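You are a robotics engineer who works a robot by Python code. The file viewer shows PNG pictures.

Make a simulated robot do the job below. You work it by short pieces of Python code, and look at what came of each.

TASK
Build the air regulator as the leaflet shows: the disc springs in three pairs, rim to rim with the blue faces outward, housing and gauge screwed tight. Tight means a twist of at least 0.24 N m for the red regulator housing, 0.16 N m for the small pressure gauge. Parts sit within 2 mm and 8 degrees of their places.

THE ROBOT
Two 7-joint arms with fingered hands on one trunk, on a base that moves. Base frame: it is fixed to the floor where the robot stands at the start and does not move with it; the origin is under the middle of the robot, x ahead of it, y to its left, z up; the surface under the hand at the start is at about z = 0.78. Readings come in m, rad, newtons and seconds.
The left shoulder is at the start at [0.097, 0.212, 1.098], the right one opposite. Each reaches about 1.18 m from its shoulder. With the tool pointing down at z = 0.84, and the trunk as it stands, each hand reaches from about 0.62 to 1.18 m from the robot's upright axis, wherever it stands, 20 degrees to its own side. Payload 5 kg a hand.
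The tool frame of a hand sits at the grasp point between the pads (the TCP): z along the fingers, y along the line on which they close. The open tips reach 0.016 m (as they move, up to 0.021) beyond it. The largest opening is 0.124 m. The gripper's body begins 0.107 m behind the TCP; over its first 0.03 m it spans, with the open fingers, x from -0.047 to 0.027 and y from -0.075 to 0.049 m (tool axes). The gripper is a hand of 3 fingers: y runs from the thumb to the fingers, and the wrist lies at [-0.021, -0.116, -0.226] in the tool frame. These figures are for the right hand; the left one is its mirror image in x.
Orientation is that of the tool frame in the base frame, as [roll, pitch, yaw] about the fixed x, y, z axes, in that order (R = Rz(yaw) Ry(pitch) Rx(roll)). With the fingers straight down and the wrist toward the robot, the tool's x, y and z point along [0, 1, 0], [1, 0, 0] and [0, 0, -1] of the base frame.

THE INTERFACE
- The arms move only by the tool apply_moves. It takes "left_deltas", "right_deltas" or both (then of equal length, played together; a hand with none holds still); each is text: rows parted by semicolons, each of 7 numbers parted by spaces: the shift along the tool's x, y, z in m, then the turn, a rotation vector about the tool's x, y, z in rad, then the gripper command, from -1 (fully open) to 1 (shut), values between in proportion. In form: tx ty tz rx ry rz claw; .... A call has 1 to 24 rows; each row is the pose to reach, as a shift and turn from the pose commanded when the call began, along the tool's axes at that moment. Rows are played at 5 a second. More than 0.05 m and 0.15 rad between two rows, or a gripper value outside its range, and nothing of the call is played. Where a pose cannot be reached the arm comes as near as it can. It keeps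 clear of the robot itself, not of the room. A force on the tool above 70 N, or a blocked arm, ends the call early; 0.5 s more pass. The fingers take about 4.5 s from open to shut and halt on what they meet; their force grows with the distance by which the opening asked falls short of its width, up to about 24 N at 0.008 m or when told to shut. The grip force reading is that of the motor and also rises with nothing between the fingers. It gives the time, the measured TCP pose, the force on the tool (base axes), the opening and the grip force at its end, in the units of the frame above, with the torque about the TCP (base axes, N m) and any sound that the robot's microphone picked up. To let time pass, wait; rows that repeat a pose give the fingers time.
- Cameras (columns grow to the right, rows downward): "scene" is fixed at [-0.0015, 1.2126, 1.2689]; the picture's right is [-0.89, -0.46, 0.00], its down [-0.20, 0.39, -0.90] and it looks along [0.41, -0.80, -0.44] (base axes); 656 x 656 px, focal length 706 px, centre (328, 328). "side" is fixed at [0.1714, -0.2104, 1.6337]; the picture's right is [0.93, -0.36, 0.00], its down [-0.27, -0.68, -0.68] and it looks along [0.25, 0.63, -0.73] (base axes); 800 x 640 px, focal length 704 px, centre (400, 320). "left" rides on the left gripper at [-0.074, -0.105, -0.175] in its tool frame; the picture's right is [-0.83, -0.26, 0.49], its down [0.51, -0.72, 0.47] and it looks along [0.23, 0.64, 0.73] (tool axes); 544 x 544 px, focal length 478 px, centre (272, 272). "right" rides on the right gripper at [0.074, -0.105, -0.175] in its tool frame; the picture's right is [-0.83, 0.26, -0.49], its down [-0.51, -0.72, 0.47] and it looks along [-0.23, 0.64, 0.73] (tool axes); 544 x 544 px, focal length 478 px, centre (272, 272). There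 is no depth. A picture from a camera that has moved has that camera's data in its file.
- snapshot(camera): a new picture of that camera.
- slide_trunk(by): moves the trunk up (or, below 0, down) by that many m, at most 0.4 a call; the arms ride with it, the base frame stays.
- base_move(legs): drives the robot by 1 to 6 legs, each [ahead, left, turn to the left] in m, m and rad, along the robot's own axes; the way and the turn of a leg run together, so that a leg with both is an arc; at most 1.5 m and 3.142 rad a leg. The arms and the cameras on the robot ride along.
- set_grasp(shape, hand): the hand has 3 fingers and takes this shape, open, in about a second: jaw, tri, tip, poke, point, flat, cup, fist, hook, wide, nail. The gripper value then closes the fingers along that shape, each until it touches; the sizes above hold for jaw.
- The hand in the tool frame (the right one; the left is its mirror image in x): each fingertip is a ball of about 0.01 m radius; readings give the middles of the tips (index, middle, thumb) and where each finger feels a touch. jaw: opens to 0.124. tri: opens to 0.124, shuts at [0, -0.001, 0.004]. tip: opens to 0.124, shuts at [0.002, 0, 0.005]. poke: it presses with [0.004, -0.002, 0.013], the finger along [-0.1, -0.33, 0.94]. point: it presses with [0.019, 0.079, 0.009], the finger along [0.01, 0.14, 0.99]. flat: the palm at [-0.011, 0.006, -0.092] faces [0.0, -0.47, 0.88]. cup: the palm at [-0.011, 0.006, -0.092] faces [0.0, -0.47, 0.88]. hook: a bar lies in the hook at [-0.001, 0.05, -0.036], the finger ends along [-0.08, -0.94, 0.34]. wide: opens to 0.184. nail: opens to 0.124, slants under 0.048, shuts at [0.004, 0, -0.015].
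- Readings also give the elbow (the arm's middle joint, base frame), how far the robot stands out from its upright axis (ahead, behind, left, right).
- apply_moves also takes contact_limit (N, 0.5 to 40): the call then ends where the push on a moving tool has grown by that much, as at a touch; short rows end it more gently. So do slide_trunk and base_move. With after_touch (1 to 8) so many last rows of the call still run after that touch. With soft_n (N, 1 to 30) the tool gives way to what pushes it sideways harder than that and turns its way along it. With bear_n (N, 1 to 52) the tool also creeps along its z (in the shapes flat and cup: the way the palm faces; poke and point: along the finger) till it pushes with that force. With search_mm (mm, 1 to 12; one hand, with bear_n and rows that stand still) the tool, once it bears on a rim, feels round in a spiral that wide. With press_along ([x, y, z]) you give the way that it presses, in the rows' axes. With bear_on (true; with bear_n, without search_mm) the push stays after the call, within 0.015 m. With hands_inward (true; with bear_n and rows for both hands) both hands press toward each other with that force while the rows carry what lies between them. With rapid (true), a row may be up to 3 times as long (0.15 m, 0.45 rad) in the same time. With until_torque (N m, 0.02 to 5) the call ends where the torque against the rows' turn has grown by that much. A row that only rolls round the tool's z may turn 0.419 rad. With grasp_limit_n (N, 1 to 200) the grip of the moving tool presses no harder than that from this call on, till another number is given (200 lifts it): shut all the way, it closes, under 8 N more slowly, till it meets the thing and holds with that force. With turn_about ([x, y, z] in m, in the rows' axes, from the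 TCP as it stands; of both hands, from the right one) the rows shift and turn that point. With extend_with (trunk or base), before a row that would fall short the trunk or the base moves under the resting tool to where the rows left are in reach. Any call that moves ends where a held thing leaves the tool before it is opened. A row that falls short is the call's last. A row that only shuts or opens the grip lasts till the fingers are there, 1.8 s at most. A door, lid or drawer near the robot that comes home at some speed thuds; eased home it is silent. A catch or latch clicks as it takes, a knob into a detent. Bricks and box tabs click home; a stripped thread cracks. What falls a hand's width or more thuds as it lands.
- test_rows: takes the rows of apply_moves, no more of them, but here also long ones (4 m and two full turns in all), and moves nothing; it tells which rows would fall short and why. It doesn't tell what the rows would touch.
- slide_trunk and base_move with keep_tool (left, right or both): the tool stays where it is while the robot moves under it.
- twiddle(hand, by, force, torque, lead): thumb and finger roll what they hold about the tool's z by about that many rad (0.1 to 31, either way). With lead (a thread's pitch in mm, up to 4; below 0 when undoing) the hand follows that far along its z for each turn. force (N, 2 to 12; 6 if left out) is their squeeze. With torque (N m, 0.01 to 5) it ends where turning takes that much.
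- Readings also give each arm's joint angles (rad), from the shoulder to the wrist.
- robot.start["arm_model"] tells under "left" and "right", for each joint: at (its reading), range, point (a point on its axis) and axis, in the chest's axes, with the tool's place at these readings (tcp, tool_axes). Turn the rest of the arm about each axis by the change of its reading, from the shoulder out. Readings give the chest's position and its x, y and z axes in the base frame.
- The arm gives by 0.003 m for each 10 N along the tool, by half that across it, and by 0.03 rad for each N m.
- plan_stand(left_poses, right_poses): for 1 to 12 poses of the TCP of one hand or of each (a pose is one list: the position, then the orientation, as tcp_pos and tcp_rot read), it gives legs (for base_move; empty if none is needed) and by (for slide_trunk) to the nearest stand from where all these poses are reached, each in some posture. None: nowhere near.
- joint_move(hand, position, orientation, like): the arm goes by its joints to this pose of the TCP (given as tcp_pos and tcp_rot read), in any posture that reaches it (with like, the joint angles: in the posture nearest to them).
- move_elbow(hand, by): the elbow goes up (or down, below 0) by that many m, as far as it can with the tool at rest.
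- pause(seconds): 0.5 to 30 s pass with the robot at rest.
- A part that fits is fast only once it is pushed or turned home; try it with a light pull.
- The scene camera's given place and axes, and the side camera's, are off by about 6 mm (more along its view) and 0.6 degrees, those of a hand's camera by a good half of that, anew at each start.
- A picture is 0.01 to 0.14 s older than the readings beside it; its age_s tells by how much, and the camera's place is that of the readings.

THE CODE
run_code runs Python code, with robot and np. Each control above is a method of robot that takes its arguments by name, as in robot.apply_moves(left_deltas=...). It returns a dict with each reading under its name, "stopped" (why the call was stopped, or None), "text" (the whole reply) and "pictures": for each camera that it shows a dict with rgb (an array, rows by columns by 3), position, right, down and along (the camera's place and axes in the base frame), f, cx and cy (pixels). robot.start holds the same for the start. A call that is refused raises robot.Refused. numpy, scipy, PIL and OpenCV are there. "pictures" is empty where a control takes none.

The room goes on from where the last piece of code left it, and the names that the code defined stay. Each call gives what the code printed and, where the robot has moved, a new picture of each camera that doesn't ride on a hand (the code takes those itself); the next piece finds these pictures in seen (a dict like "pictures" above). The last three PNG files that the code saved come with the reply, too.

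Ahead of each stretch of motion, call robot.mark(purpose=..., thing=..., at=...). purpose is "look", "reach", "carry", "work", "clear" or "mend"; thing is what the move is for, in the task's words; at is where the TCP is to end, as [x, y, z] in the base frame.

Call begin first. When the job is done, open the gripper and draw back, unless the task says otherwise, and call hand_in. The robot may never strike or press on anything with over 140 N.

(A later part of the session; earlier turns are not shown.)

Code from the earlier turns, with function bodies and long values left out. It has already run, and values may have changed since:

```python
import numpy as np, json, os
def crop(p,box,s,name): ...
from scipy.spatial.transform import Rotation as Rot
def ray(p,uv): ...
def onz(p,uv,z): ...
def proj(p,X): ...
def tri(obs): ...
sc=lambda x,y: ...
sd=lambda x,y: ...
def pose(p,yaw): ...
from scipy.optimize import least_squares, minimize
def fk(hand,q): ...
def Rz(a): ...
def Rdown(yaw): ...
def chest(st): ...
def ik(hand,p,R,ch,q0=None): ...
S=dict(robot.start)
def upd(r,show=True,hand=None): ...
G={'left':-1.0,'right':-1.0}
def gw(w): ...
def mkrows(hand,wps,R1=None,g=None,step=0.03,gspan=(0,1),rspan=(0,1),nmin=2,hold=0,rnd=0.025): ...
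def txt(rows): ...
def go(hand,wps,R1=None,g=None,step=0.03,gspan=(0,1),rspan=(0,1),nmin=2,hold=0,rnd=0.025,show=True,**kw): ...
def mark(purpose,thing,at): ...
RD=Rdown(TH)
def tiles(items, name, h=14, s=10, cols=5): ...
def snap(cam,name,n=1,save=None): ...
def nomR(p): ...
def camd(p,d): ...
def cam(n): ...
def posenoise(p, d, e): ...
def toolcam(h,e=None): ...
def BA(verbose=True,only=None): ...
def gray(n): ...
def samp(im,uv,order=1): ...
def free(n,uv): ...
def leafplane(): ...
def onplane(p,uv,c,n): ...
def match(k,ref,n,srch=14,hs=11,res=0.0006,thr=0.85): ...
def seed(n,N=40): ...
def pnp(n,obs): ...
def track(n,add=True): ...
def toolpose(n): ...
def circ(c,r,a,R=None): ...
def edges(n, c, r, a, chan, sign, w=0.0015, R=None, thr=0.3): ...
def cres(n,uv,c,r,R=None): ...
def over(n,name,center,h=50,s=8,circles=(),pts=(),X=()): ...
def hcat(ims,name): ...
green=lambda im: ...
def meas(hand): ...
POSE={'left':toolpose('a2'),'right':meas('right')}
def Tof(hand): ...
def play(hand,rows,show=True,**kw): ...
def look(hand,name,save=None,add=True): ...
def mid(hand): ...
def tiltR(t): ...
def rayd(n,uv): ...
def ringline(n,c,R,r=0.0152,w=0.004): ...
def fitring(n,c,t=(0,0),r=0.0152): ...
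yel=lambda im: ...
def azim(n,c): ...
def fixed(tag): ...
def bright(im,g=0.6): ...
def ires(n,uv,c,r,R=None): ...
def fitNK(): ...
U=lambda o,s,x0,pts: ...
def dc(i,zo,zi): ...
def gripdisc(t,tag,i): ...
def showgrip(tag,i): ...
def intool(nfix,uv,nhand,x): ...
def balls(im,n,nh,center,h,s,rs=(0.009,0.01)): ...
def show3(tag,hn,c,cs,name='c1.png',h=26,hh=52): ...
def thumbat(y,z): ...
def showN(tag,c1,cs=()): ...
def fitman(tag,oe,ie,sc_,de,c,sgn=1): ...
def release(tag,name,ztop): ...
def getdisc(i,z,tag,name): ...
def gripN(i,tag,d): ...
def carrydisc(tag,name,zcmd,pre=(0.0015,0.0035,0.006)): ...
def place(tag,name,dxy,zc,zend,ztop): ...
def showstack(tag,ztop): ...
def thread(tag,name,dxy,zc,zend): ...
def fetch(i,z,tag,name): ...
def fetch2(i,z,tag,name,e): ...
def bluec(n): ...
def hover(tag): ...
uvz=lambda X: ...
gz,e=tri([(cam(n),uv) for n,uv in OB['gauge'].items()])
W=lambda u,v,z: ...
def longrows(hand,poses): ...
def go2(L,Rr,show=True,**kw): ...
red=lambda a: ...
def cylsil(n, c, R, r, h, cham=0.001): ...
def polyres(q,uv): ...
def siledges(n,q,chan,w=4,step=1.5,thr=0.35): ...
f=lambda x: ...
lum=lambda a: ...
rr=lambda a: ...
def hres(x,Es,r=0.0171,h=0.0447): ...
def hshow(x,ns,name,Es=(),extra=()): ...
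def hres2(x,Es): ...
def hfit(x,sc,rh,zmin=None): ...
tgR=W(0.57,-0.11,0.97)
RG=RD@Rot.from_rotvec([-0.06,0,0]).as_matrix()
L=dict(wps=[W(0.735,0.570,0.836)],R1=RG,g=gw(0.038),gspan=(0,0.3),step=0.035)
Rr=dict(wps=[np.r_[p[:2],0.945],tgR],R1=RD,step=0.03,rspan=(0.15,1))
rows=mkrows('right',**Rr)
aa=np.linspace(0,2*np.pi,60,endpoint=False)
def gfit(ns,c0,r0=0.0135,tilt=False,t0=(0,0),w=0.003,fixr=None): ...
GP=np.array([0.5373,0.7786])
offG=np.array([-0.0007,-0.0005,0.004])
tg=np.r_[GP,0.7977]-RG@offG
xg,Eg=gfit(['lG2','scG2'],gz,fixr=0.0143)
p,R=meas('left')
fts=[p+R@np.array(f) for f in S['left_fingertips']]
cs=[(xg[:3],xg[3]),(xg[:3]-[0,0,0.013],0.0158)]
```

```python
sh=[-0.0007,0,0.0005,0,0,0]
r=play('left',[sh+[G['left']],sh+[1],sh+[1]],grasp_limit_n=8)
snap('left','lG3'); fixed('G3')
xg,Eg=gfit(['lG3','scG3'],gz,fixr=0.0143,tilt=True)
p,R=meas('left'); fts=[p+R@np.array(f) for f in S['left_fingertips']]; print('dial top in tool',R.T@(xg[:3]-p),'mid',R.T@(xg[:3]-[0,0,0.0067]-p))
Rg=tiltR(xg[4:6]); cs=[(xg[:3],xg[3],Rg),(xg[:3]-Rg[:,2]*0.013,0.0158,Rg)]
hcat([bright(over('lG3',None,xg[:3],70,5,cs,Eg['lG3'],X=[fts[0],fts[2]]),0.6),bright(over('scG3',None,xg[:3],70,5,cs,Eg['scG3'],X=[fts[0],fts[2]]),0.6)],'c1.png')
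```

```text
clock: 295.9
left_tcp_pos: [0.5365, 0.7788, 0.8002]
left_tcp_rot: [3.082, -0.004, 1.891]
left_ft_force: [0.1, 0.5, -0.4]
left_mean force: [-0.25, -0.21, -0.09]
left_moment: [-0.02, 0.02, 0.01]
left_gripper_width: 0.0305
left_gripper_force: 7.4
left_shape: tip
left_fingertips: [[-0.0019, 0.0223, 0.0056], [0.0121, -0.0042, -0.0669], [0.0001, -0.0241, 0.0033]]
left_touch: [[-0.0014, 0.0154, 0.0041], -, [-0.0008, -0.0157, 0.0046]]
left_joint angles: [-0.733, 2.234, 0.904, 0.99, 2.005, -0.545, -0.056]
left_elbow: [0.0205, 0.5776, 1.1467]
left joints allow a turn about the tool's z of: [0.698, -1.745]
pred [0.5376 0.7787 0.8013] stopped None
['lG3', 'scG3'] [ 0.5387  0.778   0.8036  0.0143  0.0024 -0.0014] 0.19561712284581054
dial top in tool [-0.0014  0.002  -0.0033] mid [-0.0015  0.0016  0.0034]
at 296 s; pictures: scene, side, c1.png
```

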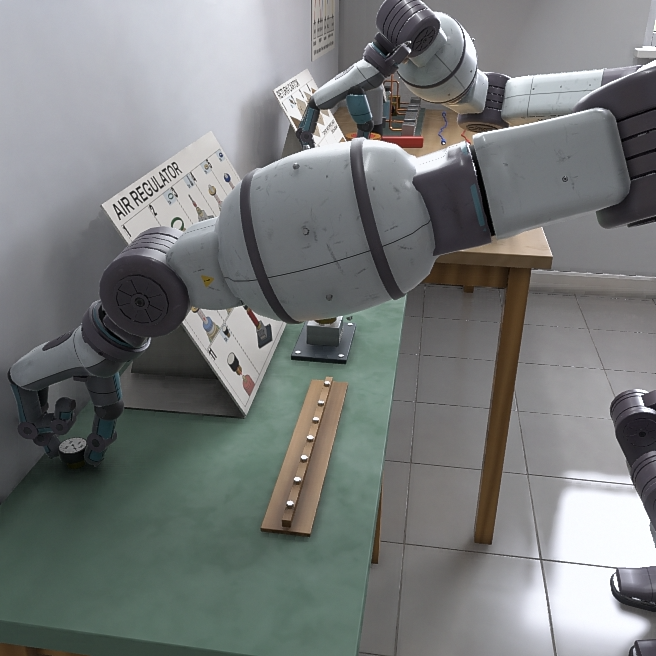

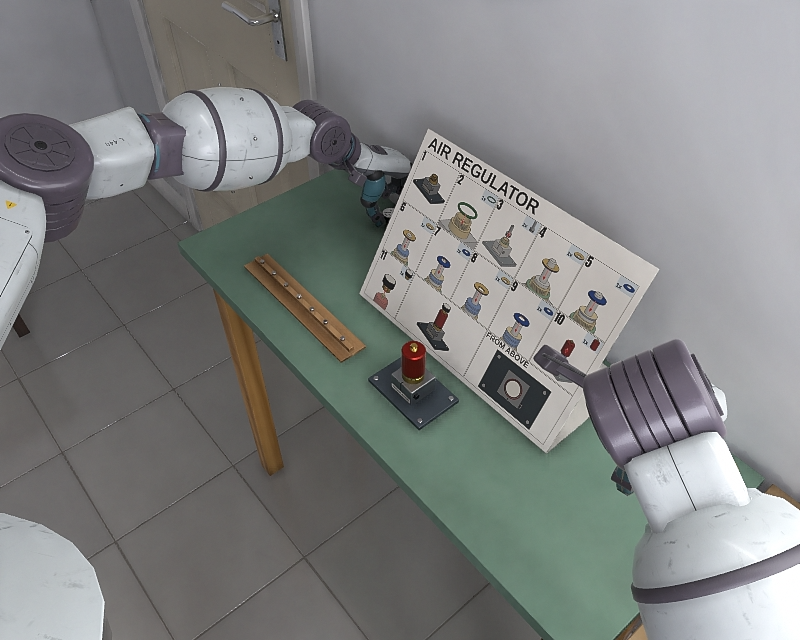

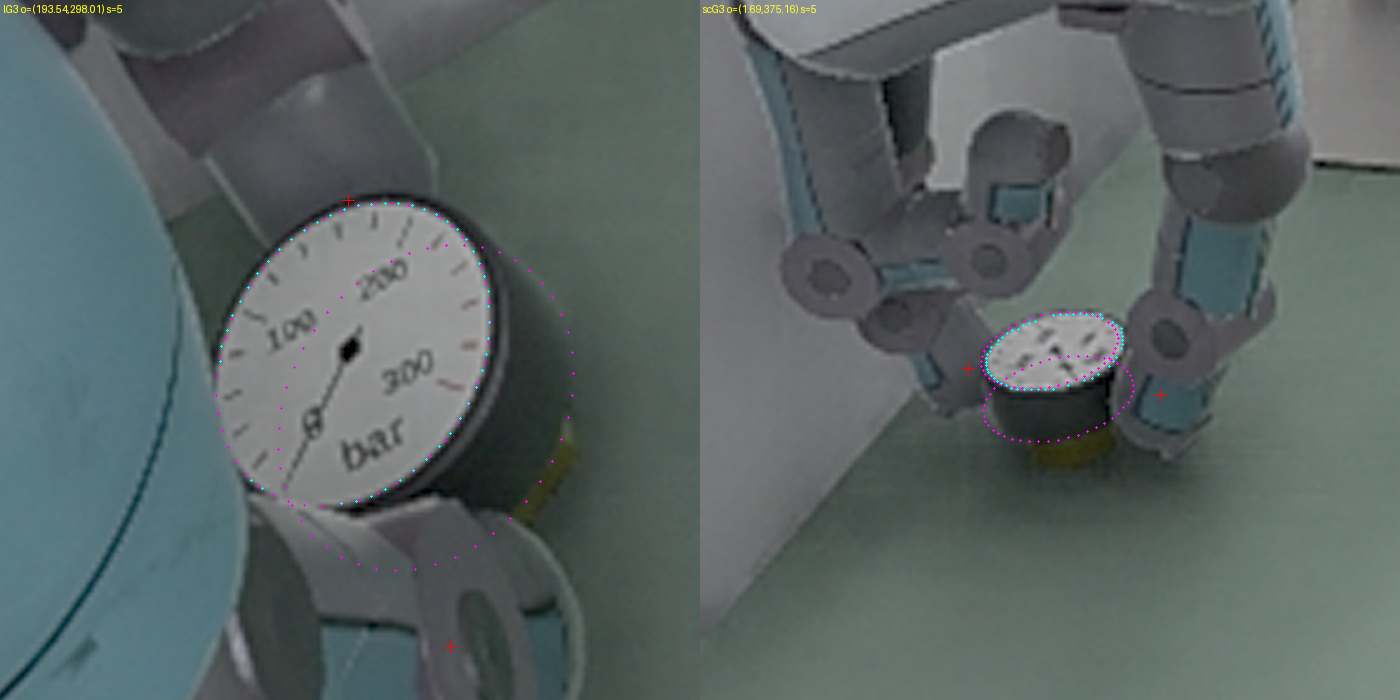

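```python
ST=np.array([0.4263,0.3907,0.885])
tg=np.r_[ST[:2],0.893]-RG@np.array([-0.0012,-0.001,0.0225])
mark('carry','small pressure gauge',tg-[0,0,0.01])
wps=[W(0.750,0.57,0.85),W(0.555,0.545,0.92),W(0.527,0.31,0.924),tg]
rows=mkrows('left',wps,R1=RG,step=0.032,rnd=0.04)
print(len(rows),robot.test_rows(left_deltas=txt(rows))['text'])
r=play('left',rows)
look('left','lG4',save='l.png'); fixed('G4')
show3('G4','lG4',np.r_[ST[:2],0.895],[],h=32,hh=86)
```

```text
24 every row is in reach
left fingertips at the last pose, as now bent (base frame): [[0.449, 0.397, 0.913], [0.415, 0.401, 0.984], [0.404, 0.384, 0.913]]
clock: 301.3
left_tcp_pos: [0.426, 0.3907, 0.9175]
left_tcp_rot: [3.089, 0.004, 1.891]
left_ft_force: [-0.3, 0.4, 0.3]
left_moment: [0.02, 0.0, 0.04]
left_gripper_width: 0.0304
left_gripper_force: 7.9
left_shape: tip
left_fingertips: [[-0.0019, 0.0223, 0.0056], [0.0121, -0.0036, -0.0702], [0.0001, -0.0241, 0.0033]]
left_touch: [[-0.0009, 0.0159, 0.0039], -, [-0.0015, -0.0156, 0.0039]]
left_joint angles: [-0.218, 2.145, 0.757, 2.115, 1.114, -0.908, 1.271]
left_elbow: [-0.0675, 0.5815, 1.2688]
left joints allow a turn about the tool's z of: [3.84, -2.094]
pred [0.4256 0.3917 0.9155] stopped None
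track lG4 28 0.06 [-0.0001 -0.0004 -0.0002  0.0013  0.0028  0.0006]
pose [0.4253 0.3922 0.916 ] [-0.0544 -0.0041 -0.0007]
at 301 s; pictures: scene, side, l.png, c1.png
```

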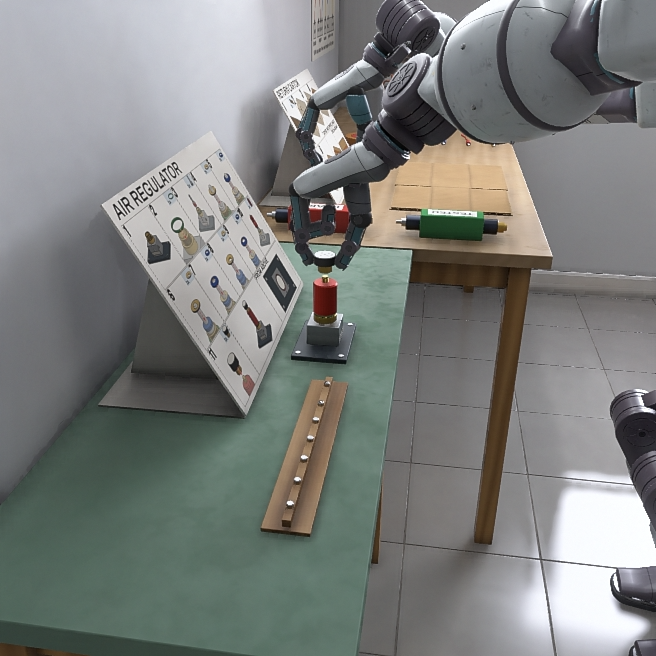

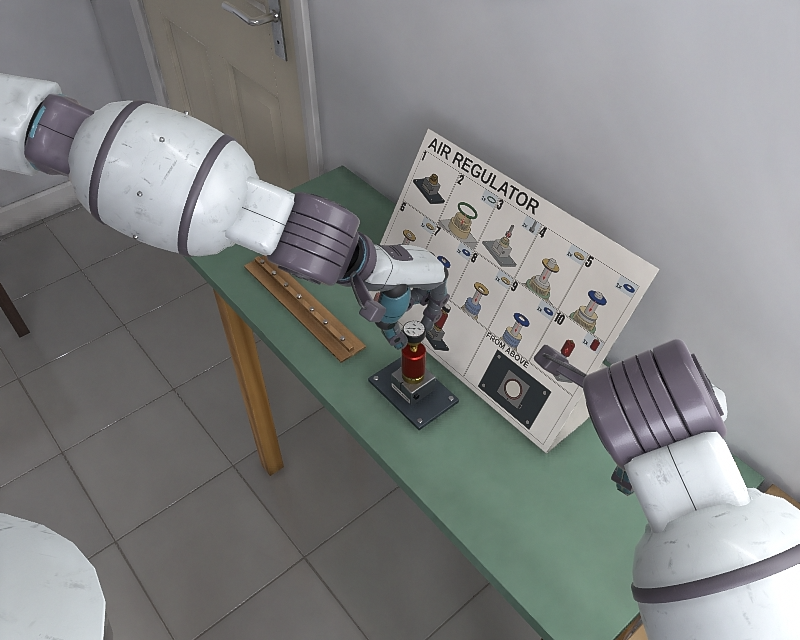

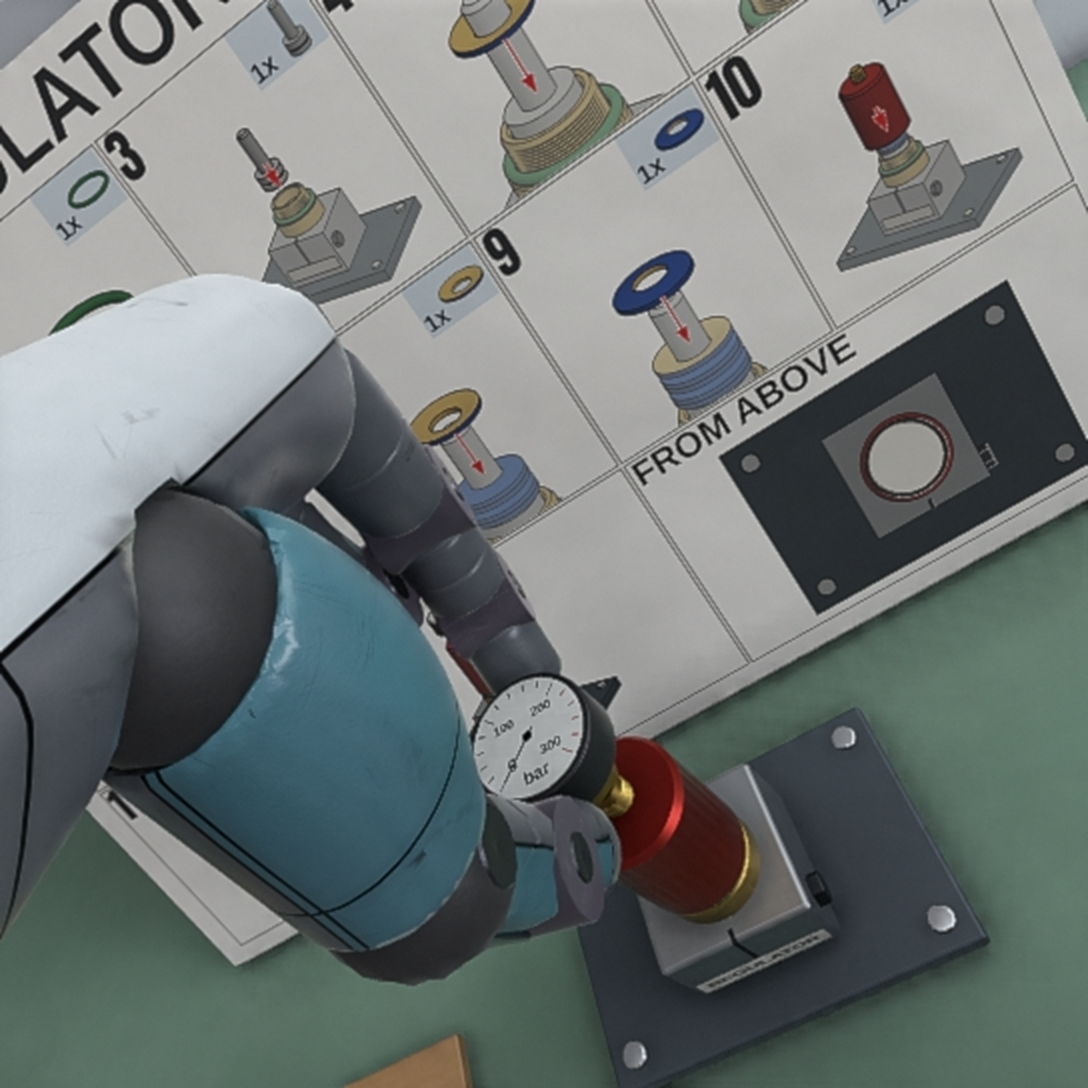

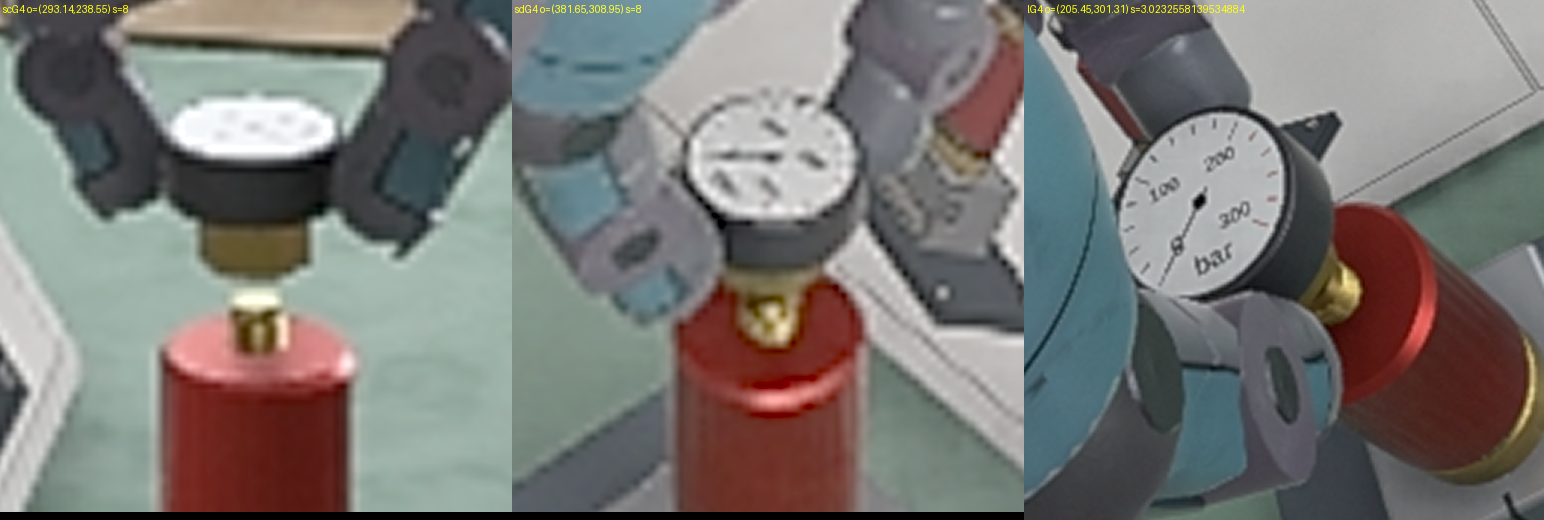

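```python
xg,Eg=gfit(['lG4','scG4','sdG4'],np.r_[ST[:2],0.918],r0=0.0143,tilt=True,w=0.002)
Rg=tiltR(xg[4:6]); gb=xg[:3]-Rg[:,2]*0.0245; print('gauge bottom',gb)
# housing axis
xh=np.r_[ST[:2],0.876,0.0171]
def hax(ns,xh):
    for it in range(2):
        Es={}
        for n in ns:
            e=siledges(n,cylsil(n,xh[:3],np.eye(3),xh[3],0.0447),lum,w=2.5 if n[0]=='s' else 4,step=0.7 if n[0]=='s' else 1.5,thr=0.3); Es[n]=e
        f=lambda x:np.concatenate([polyres(cylsil(n,x[:3],np.eye(3),x[3],0.0447,0.0012),Es[n]) for n in ns])
        s=least_squares(f,xh,x_scale=0.001,loss='cauchy',f_scale=0.25); xh=s.x
    print('housing',xh.round(5),np.median(abs(s.fun))); return xh,Es
xh,Eh=hax(['lG4','scG4','sdG4'],xh)
hax(['scH9','sdG1'],xh); hax(['lG4','rH9'],xh)
cs=[(xg[:3],xg[3],Rg),(xg[:3]-Rg[:,2]*0.013,0.0156,Rg),(gb,0.0095,Rg),(xh[:3]-[0,0,0.0012],xh[3]),(xh[:3],0.005)]
show3('G4','lG4',np.r_[ST[:2],0.895],cs,h=26,hh=65)
```

```text
['lG4', 'scG4', 'sdG4'] [ 0.4269  0.392   0.9189  0.0143 -0.0043 -0.007 ] 0.12349480121240287
gauge bottom [0.4271 0.3919 0.8944]
housing [0.4264 0.3905 0.8763 0.0172] 0.23960098007032118
housing [0.4265 0.3904 0.8764 0.0171] 0.1802355433774444
housing [0.4268 0.3911 0.8751 0.0173] 0.18536839026044127
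at 301 s; pictures: c1.png
```

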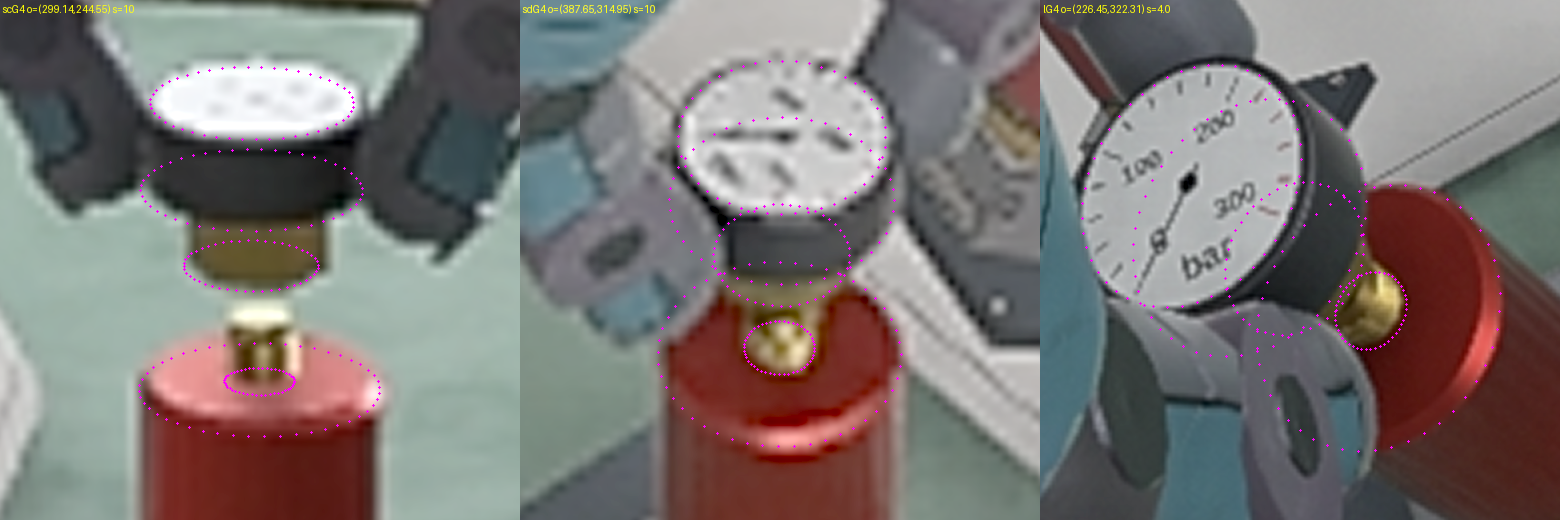

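```python
p,R=POSE['left']
r=go('left',[p+np.array([-0.0005,-0.0014,-0.0065])],step=0.004,nmin=3,contact_limit=2.5,show=False); print(r['stopped'])
def gchk(tag,z):
    global xg,Rg,gb
    look('left','l'+tag); fixed(tag)
    xg,Eg=gfit(['l'+tag,'sc'+tag,'sd'+tag],np.r_[ST[:2],z],r0=0.0143,tilt=True,w=0.002)
    Rg=tiltR(xg[4:6]); gb=xg[:3]-Rg[:,2]*0.0245; print('gauge bottom',gb,'rel',(gb-xh[:3]).round(5))
    cs=[(xg[:3],xg[3],Rg),(gb,0.0095,Rg),(xh[:3]-[0,0,0.0012],xh[3])]
    show3(tag,'l'+tag,np.r_[ST[:2],0.892],cs,h=26,hh=65)
gchk('G5',0.9124)
```

```text
None
track lG5 30 0.08 [ 0.0005  0.0002 -0.0014  0.0006  0.0007  0.0007]
pose [0.4251 0.3907 0.9099] [-0.0547 -0.0043 -0.0002]
['lG5', 'scG5', 'sdG5'] [ 0.4265  0.3904  0.9129  0.0143 -0.0078 -0.0074] 0.09227462129323519
gauge bottom [0.4267 0.3902 0.8884] rel [ 0.0003 -0.0003  0.0121]
at 302 s; pictures: scene, side, c1.png
```

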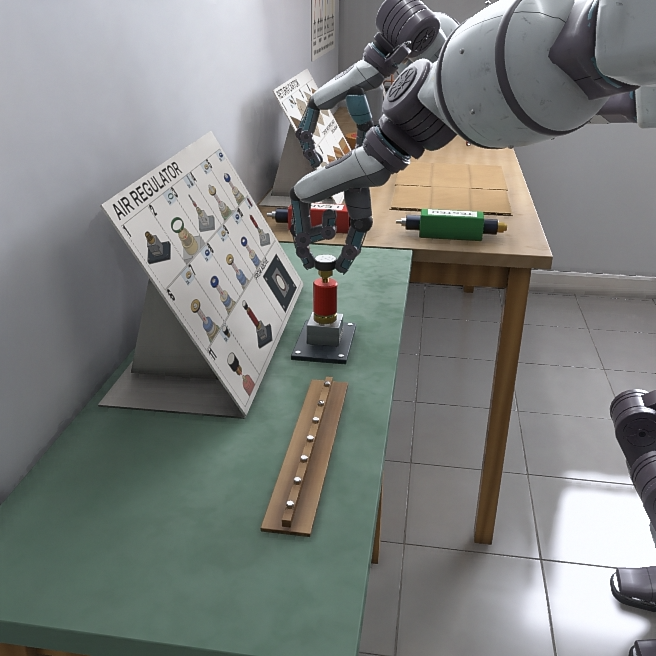

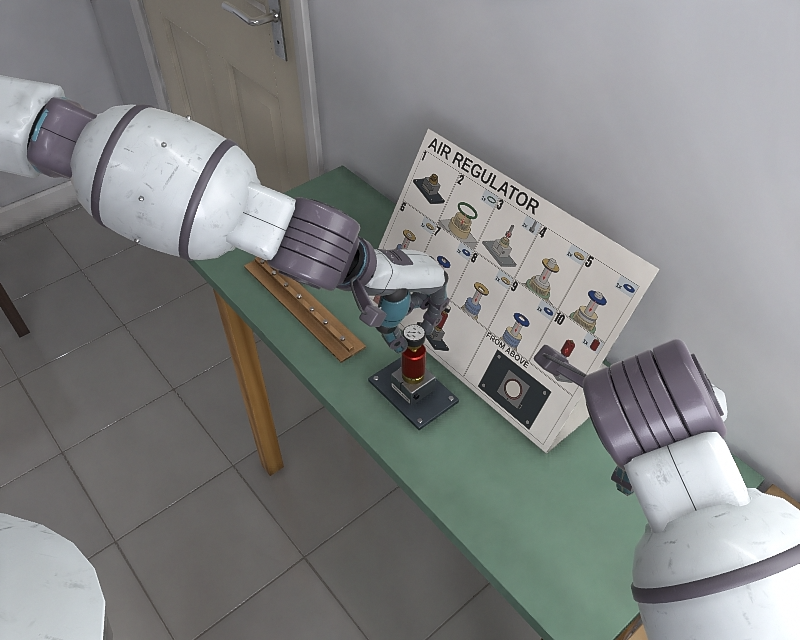

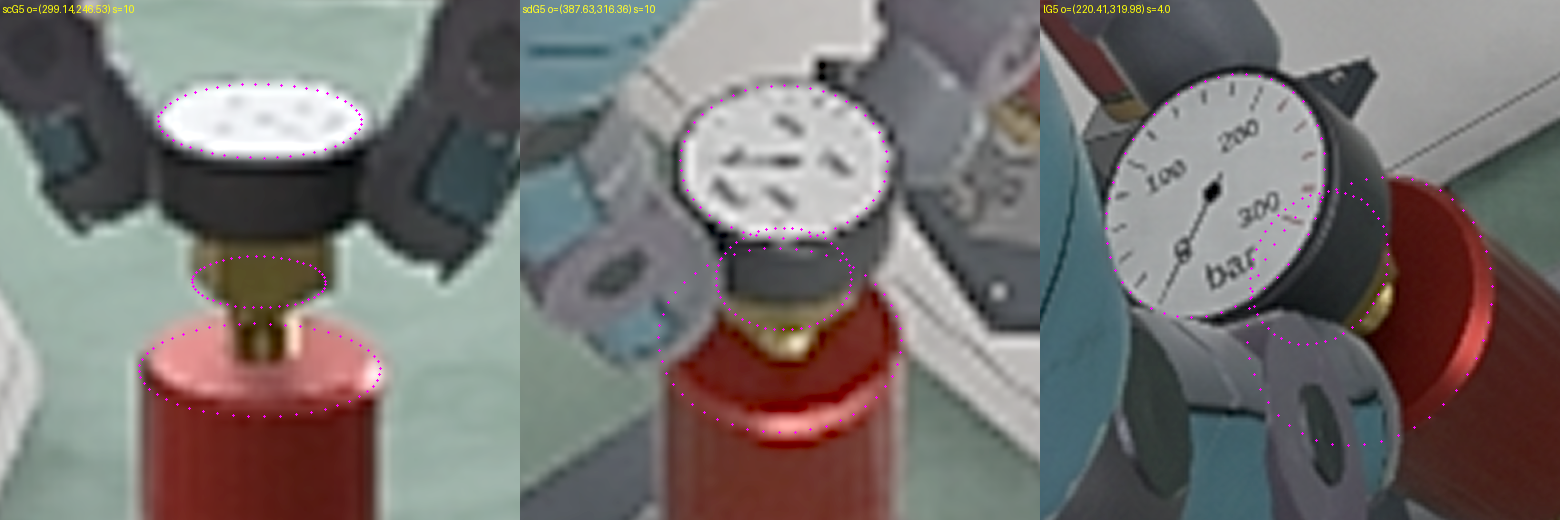

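```python
p,R=POSE['left']; dn=R.T@np.array([0,0,-1.]); sh=R.T@np.array([-0.0001,0.0002,0])
r=play('left',[np.r_[dn*d+sh,0,0,0,1] for d in np.arange(0.001,0.0115,0.0008)],contact_limit=2.5)
gchk('G6',meas('left')[0][2]+0.002)
```

```text
clock: 304.4
left_tcp_pos: [0.4261, 0.3914, 0.9051]
left_tcp_rot: [3.089, 0.004, 1.891]
left_ft_force: [0.5, 0.4, -0.8]
left_moment: [-0.01, 0.0, 0.0]
left_gripper_width: 0.0304
left_gripper_force: 7.9
left_shape: tip
left_fingertips: [[-0.0019, 0.0223, 0.0056], [0.0121, -0.0036, -0.0702], [0.0001, -0.0241, 0.0033]]
left_touch: [[-0.0011, 0.0158, 0.0044], -, [-0.001, -0.0163, 0.0033]]
left_joint angles: [-0.236, 2.147, 0.752, 2.119, 1.082, -0.899, 1.293]
left_elbow: [-0.0642, 0.582, 1.2667]
left joints allow a turn about the tool's z of: [3.84, -2.094]
stopped in row 8 (left hand): the force on the tool changed by as much as was asked; the commanded pose now lies on the row's line, as far along as the tool got
pred [0.425  0.3909 0.8985] stopped stopped in row 8 (left hand): the force on the tool changed by as much as was asked; the commanded pose now lies on the row's line, as far along as the tool got
track lG6 30 0.09 [-0.0017 -0.0001 -0.0005 -0.     -0.0006  0.0005]
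pose [0.4252 0.391  0.904 ] [-0.0554 -0.004  -0.0006]
['lG6', 'scG6', 'sdG6'] [ 0.4266  0.3908  0.9069  0.0143  0.003  -0.0079] 0.11791676215518532
gauge bottom [0.4268 0.3908 0.8824] rel [0.0004 0.0003 0.0061]
at 304 s; pictures: scene, side, c1.png
```

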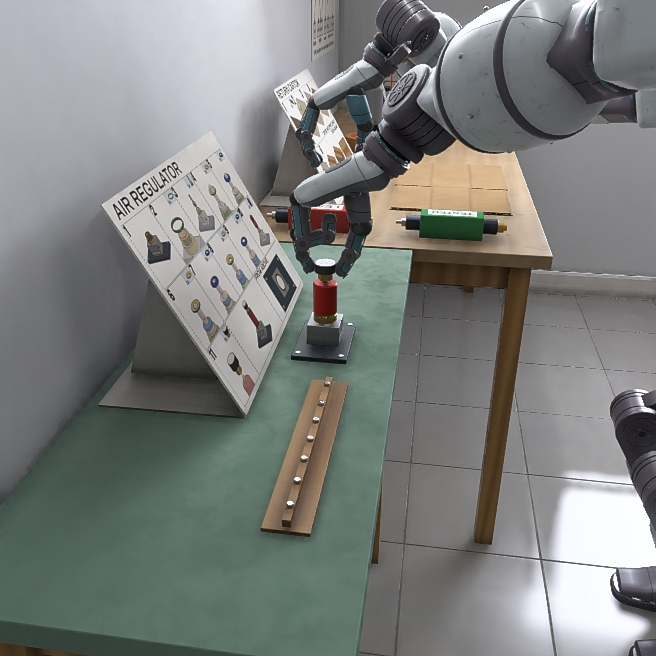

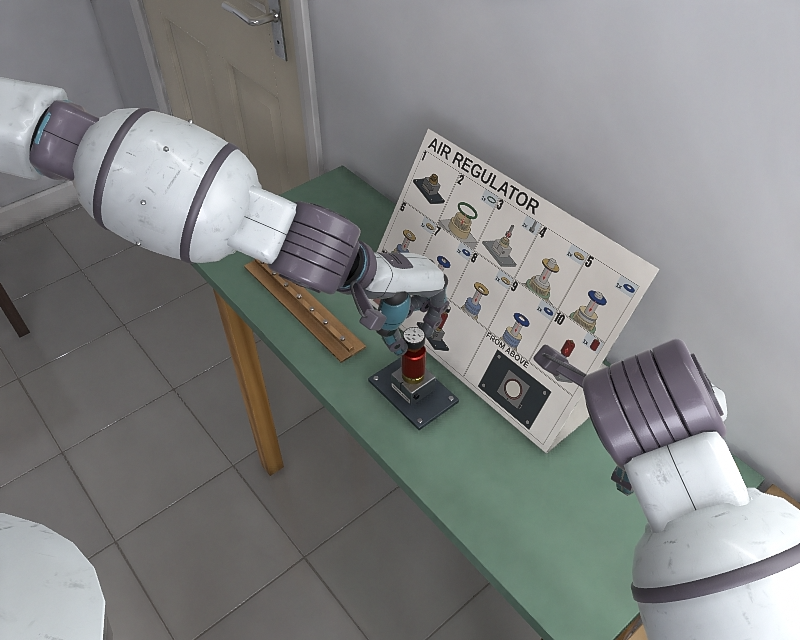

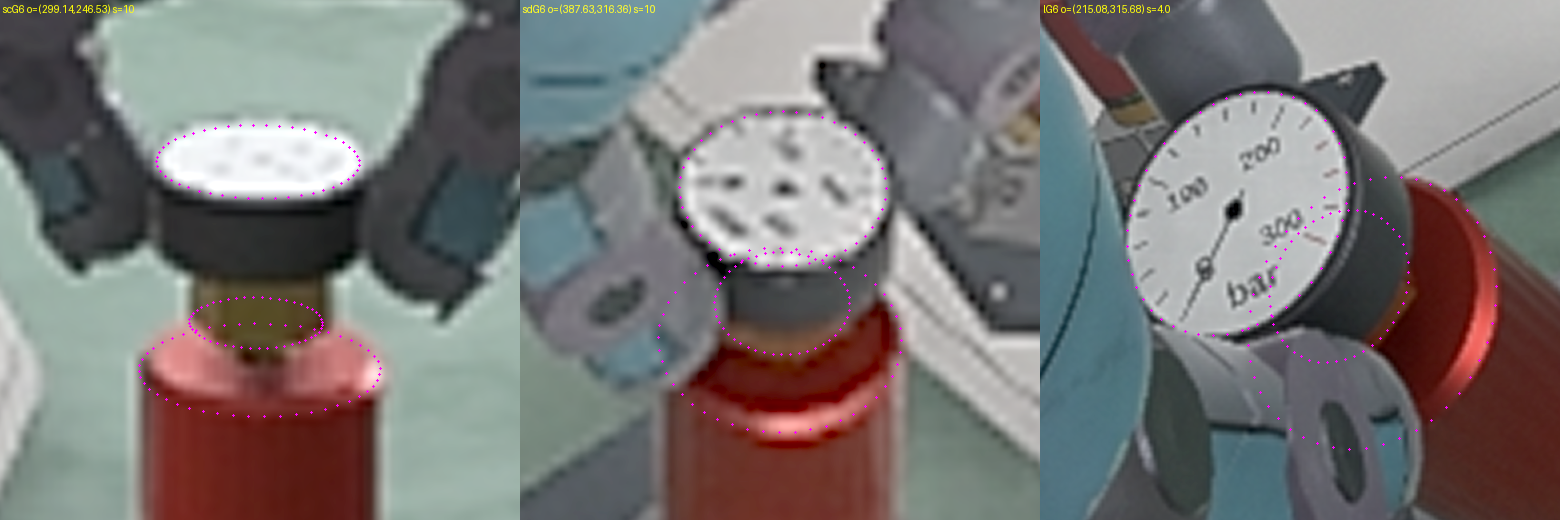

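```python
p,R=POSE['left']
mark('work','small pressure gauge',p-[0,0,0.005])
r=upd(robot.twiddle(hand='left',by=6.3,force=6,lead=1.25),True,'left'); print(r['stopped'])
POSE['left']=meas('left'); gchk('G7',0.9057)
```

```text
clock: 326.8
left_tcp_pos: [0.4258, 0.3915, 0.9047]
left_tcp_rot: [3.089, 0.004, 1.891]
left_ft_force: [0.0, 0.2, 0.6]
left_moment: [0.03, -0.01, 0.02]
left_gripper_width: 0.0378
left_gripper_force: 0.0
left_shape: tip
left_fingertips: [[-0.0021, 0.0279, 0.0056], [0.0125, -0.0039, -0.0621], [0.0024, -0.0286, 0.0032]]
left_joint angles: [-0.237, 2.147, 0.752, 2.121, 1.082, -0.899, 1.295]
left_elbow: [-0.0665, 0.5811, 1.2636]
fingers rolled: 6.283
strokes: 11
None
track lG7 30 0.1 [-0.0017 -0.     -0.0005  0.0002 -0.0008  0.0005]
pose [0.4248 0.3911 0.9036] [-0.0556 -0.004  -0.0005]
['lG7', 'scG7', 'sdG7'] [ 0.4265  0.3907  0.9048  0.0143 -0.0053 -0.0051] 0.10513078409926847
gauge bottom [0.4266 0.3906 0.8803] rel [0.0002 0.     0.004 ]
at 327 s; pictures: scene, side, c1.png
```

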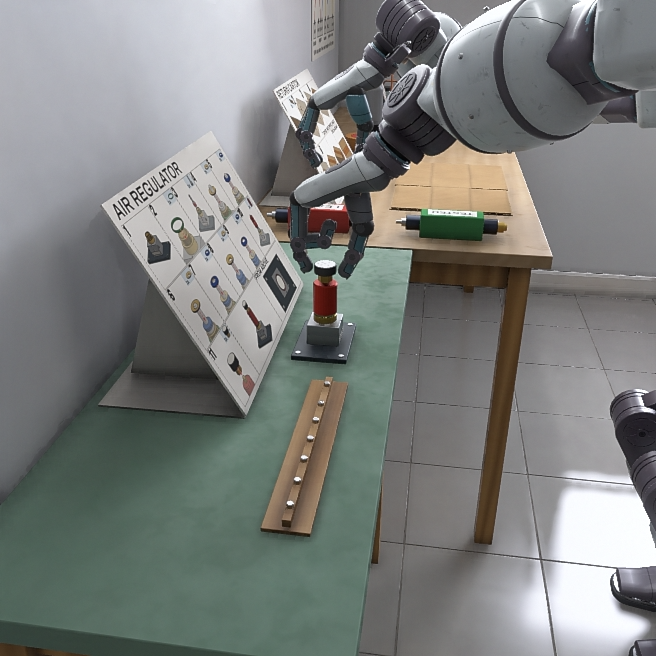

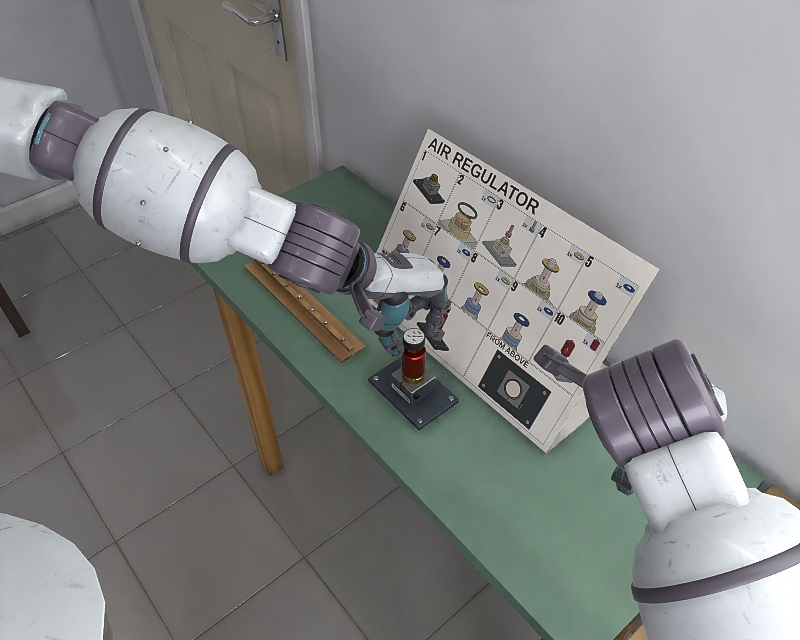

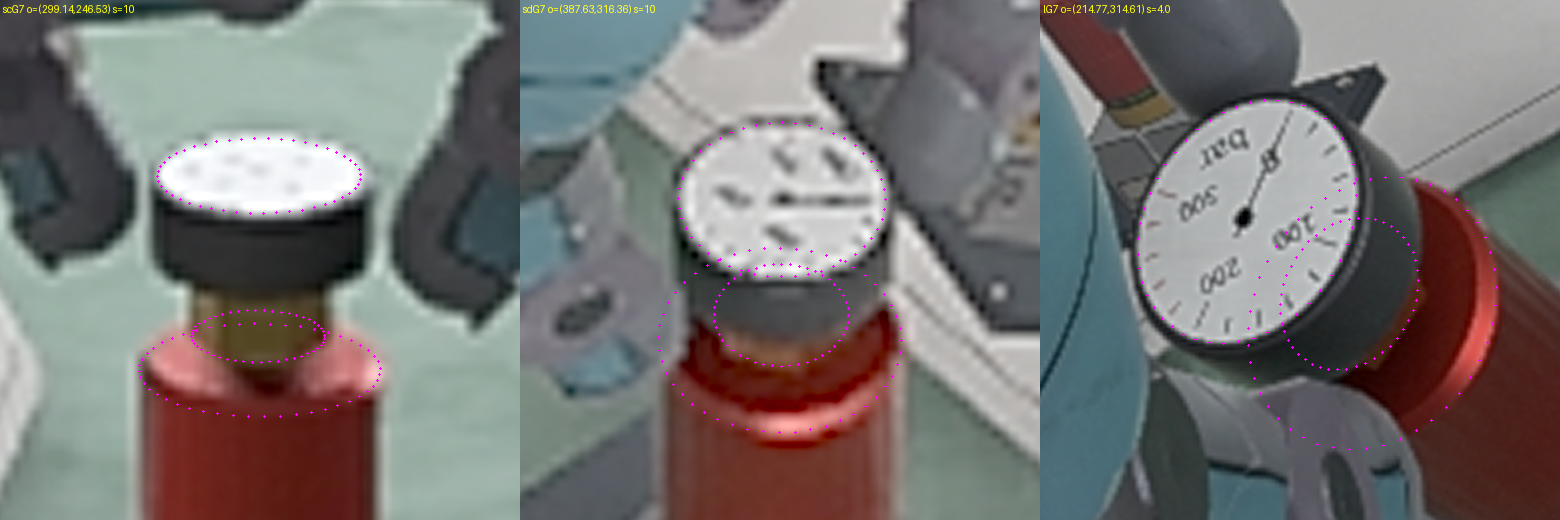

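```python
r=upd(robot.twiddle(hand='left',by=12.5,force=8,torque=0.09,lead=2.3),True,'left'); print(r['stopped'])
POSE['left']=meas('left'); gchk('G8',0.9015)
```

```text
clock: 349.6
left_tcp_pos: [0.4256, 0.3899, 0.9015]
left_tcp_rot: [3.089, 0.004, 1.891]
left_ft_force: [-0.5, 0.3, 0.1]
left_mean force: [0.16, 0.18, -0.1]
left_moment: [0.01, -0.02, 0.04]
left_gripper_width: 0.0204
left_gripper_force: 0.1
left_shape: tip
left_fingertips: [[-0.0126, 0.0249, 0.0063], [0.0118, -0.0039, -0.0615], [0.0105, -0.0241, 0.0048]]
left_joint angles: [-0.241, 2.147, 0.75, 2.121, 1.075, -0.895, 1.3]
left_elbow: [-0.0632, 0.5794, 1.262]
fingers rolled: 6.789
strokes: 10
stopped: the twist at the wrist rose to the torque asked for
the twist at the wrist rose to the torque asked for
track lG8 30 0.1 [-0.0003  0.0009  0.0006  0.0011  0.0008 -0.0007]
pose [0.425  0.391  0.9012] [-0.0544 -0.0041 -0.0007]
['lG8', 'scG8', 'sdG8'] [ 0.4266  0.3908  0.9026  0.0143 -0.0024 -0.0052] 0.0989188709281387
gauge bottom [0.4267 0.3908 0.8781] rel [0.0003 0.0002 0.0018]
at 350 s; pictures: scene, side, c1.png
```

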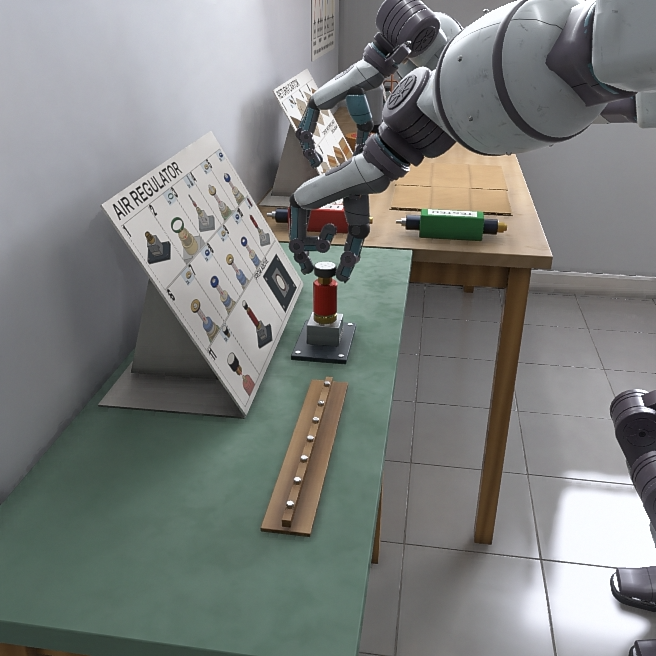

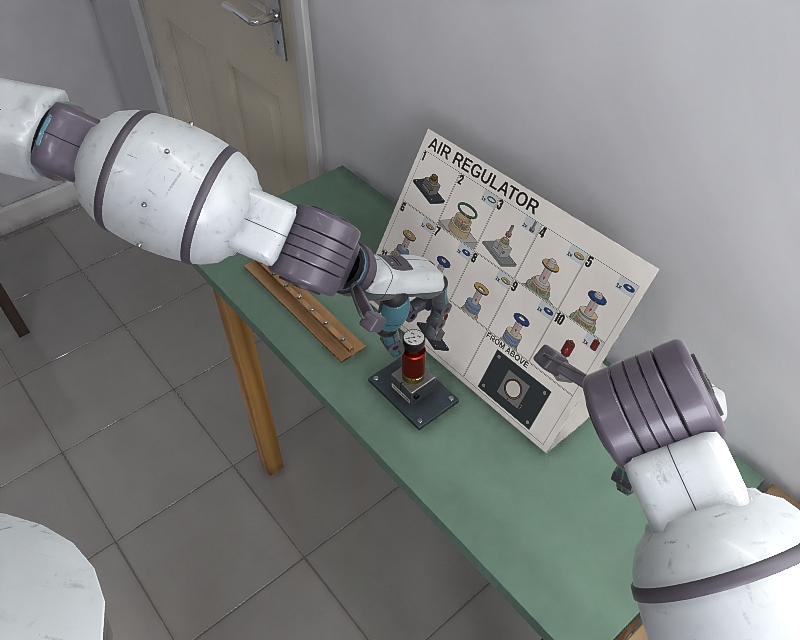

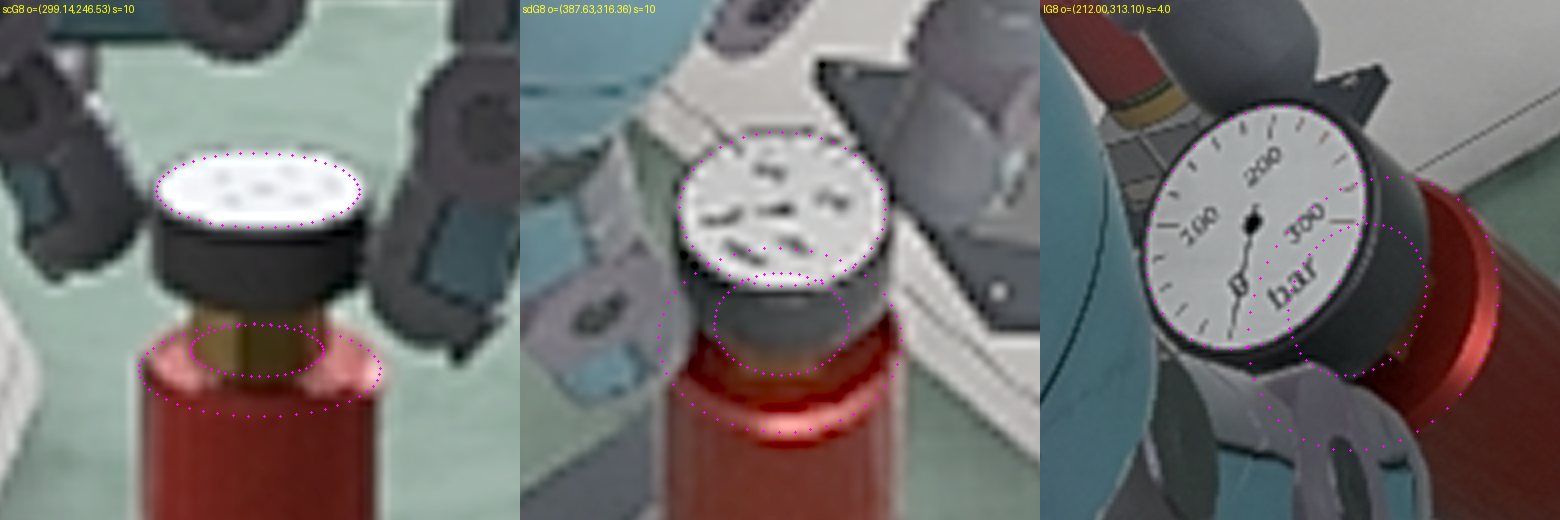

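```python
p,R=POSE['left']; c=R.T@(xg[:3]-[0,0,0.0066]-p); print('dial mid in tool',c)
sh=[-0.0003,0,0.0005,0,0,0]
r=play('left',[sh+[gw(0.040)]],grasp_limit_n=20,show=False); print(S['left_fingertips'],S['left_gripper_width'])
if abs(S['left_fingertips'][0][0]-S['left_fingertips'][2][0])<0.006:
    r=play('left',[[0]*6+[1]]*2)
gchk('G9',0.9026)
```

```text
dial mid in tool [-0.0006  0.0012  0.0053]
[[-0.0013, 0.0303, 0.0052], [0.0131, -0.0037, -0.0571], [0.0, -0.03, 0.0038]] 0.0383
clock: 352.0
left_tcp_pos: [0.4264, 0.3912, 0.8997]
left_tcp_rot: [3.089, 0.004, 1.891]
left_ft_force: [-0.6, 0.9, 0.0]
left_mean force: [0.1, 0.54, 0.09]
left_moment: [0.03, -0.02, 0.01]
left_gripper_width: 0.026
left_gripper_force: 20.1
left_shape: tip
left_fingertips: [[-0.0016, 0.0226, 0.005], [0.0128, -0.0038, -0.066], [0.0006, -0.0229, 0.0037]]
left_touch: [[-0.0022, 0.0156, 0.0054], -, [-0.0012, -0.0156, 0.0038]]
left_joint angles: [-0.243, 2.147, 0.75, 2.121, 1.073, -0.895, 1.302]
left_elbow: [-0.0641, 0.5812, 1.2602]
left joints allow a turn about the tool's z of: [3.84, -2.094]
pred [0.4252 0.3906 0.9008] stopped None
track lG9 30 0.14 [-0.0005  0.0004 -0.0001  0.0005 -0.0001 -0.0008]
pose [0.425  0.3912 0.8999] [-0.0546 -0.0039 -0.0008]
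['lG9', 'scG9', 'sdG9'] [ 0.4266  0.3908  0.9024  0.0143  0.0008 -0.0068] 0.11723611020334808
gauge bottom [0.4268 0.3909 0.8779] rel [0.0004 0.0003 0.0016]
at 352 s; pictures: scene, side, c1.png
```

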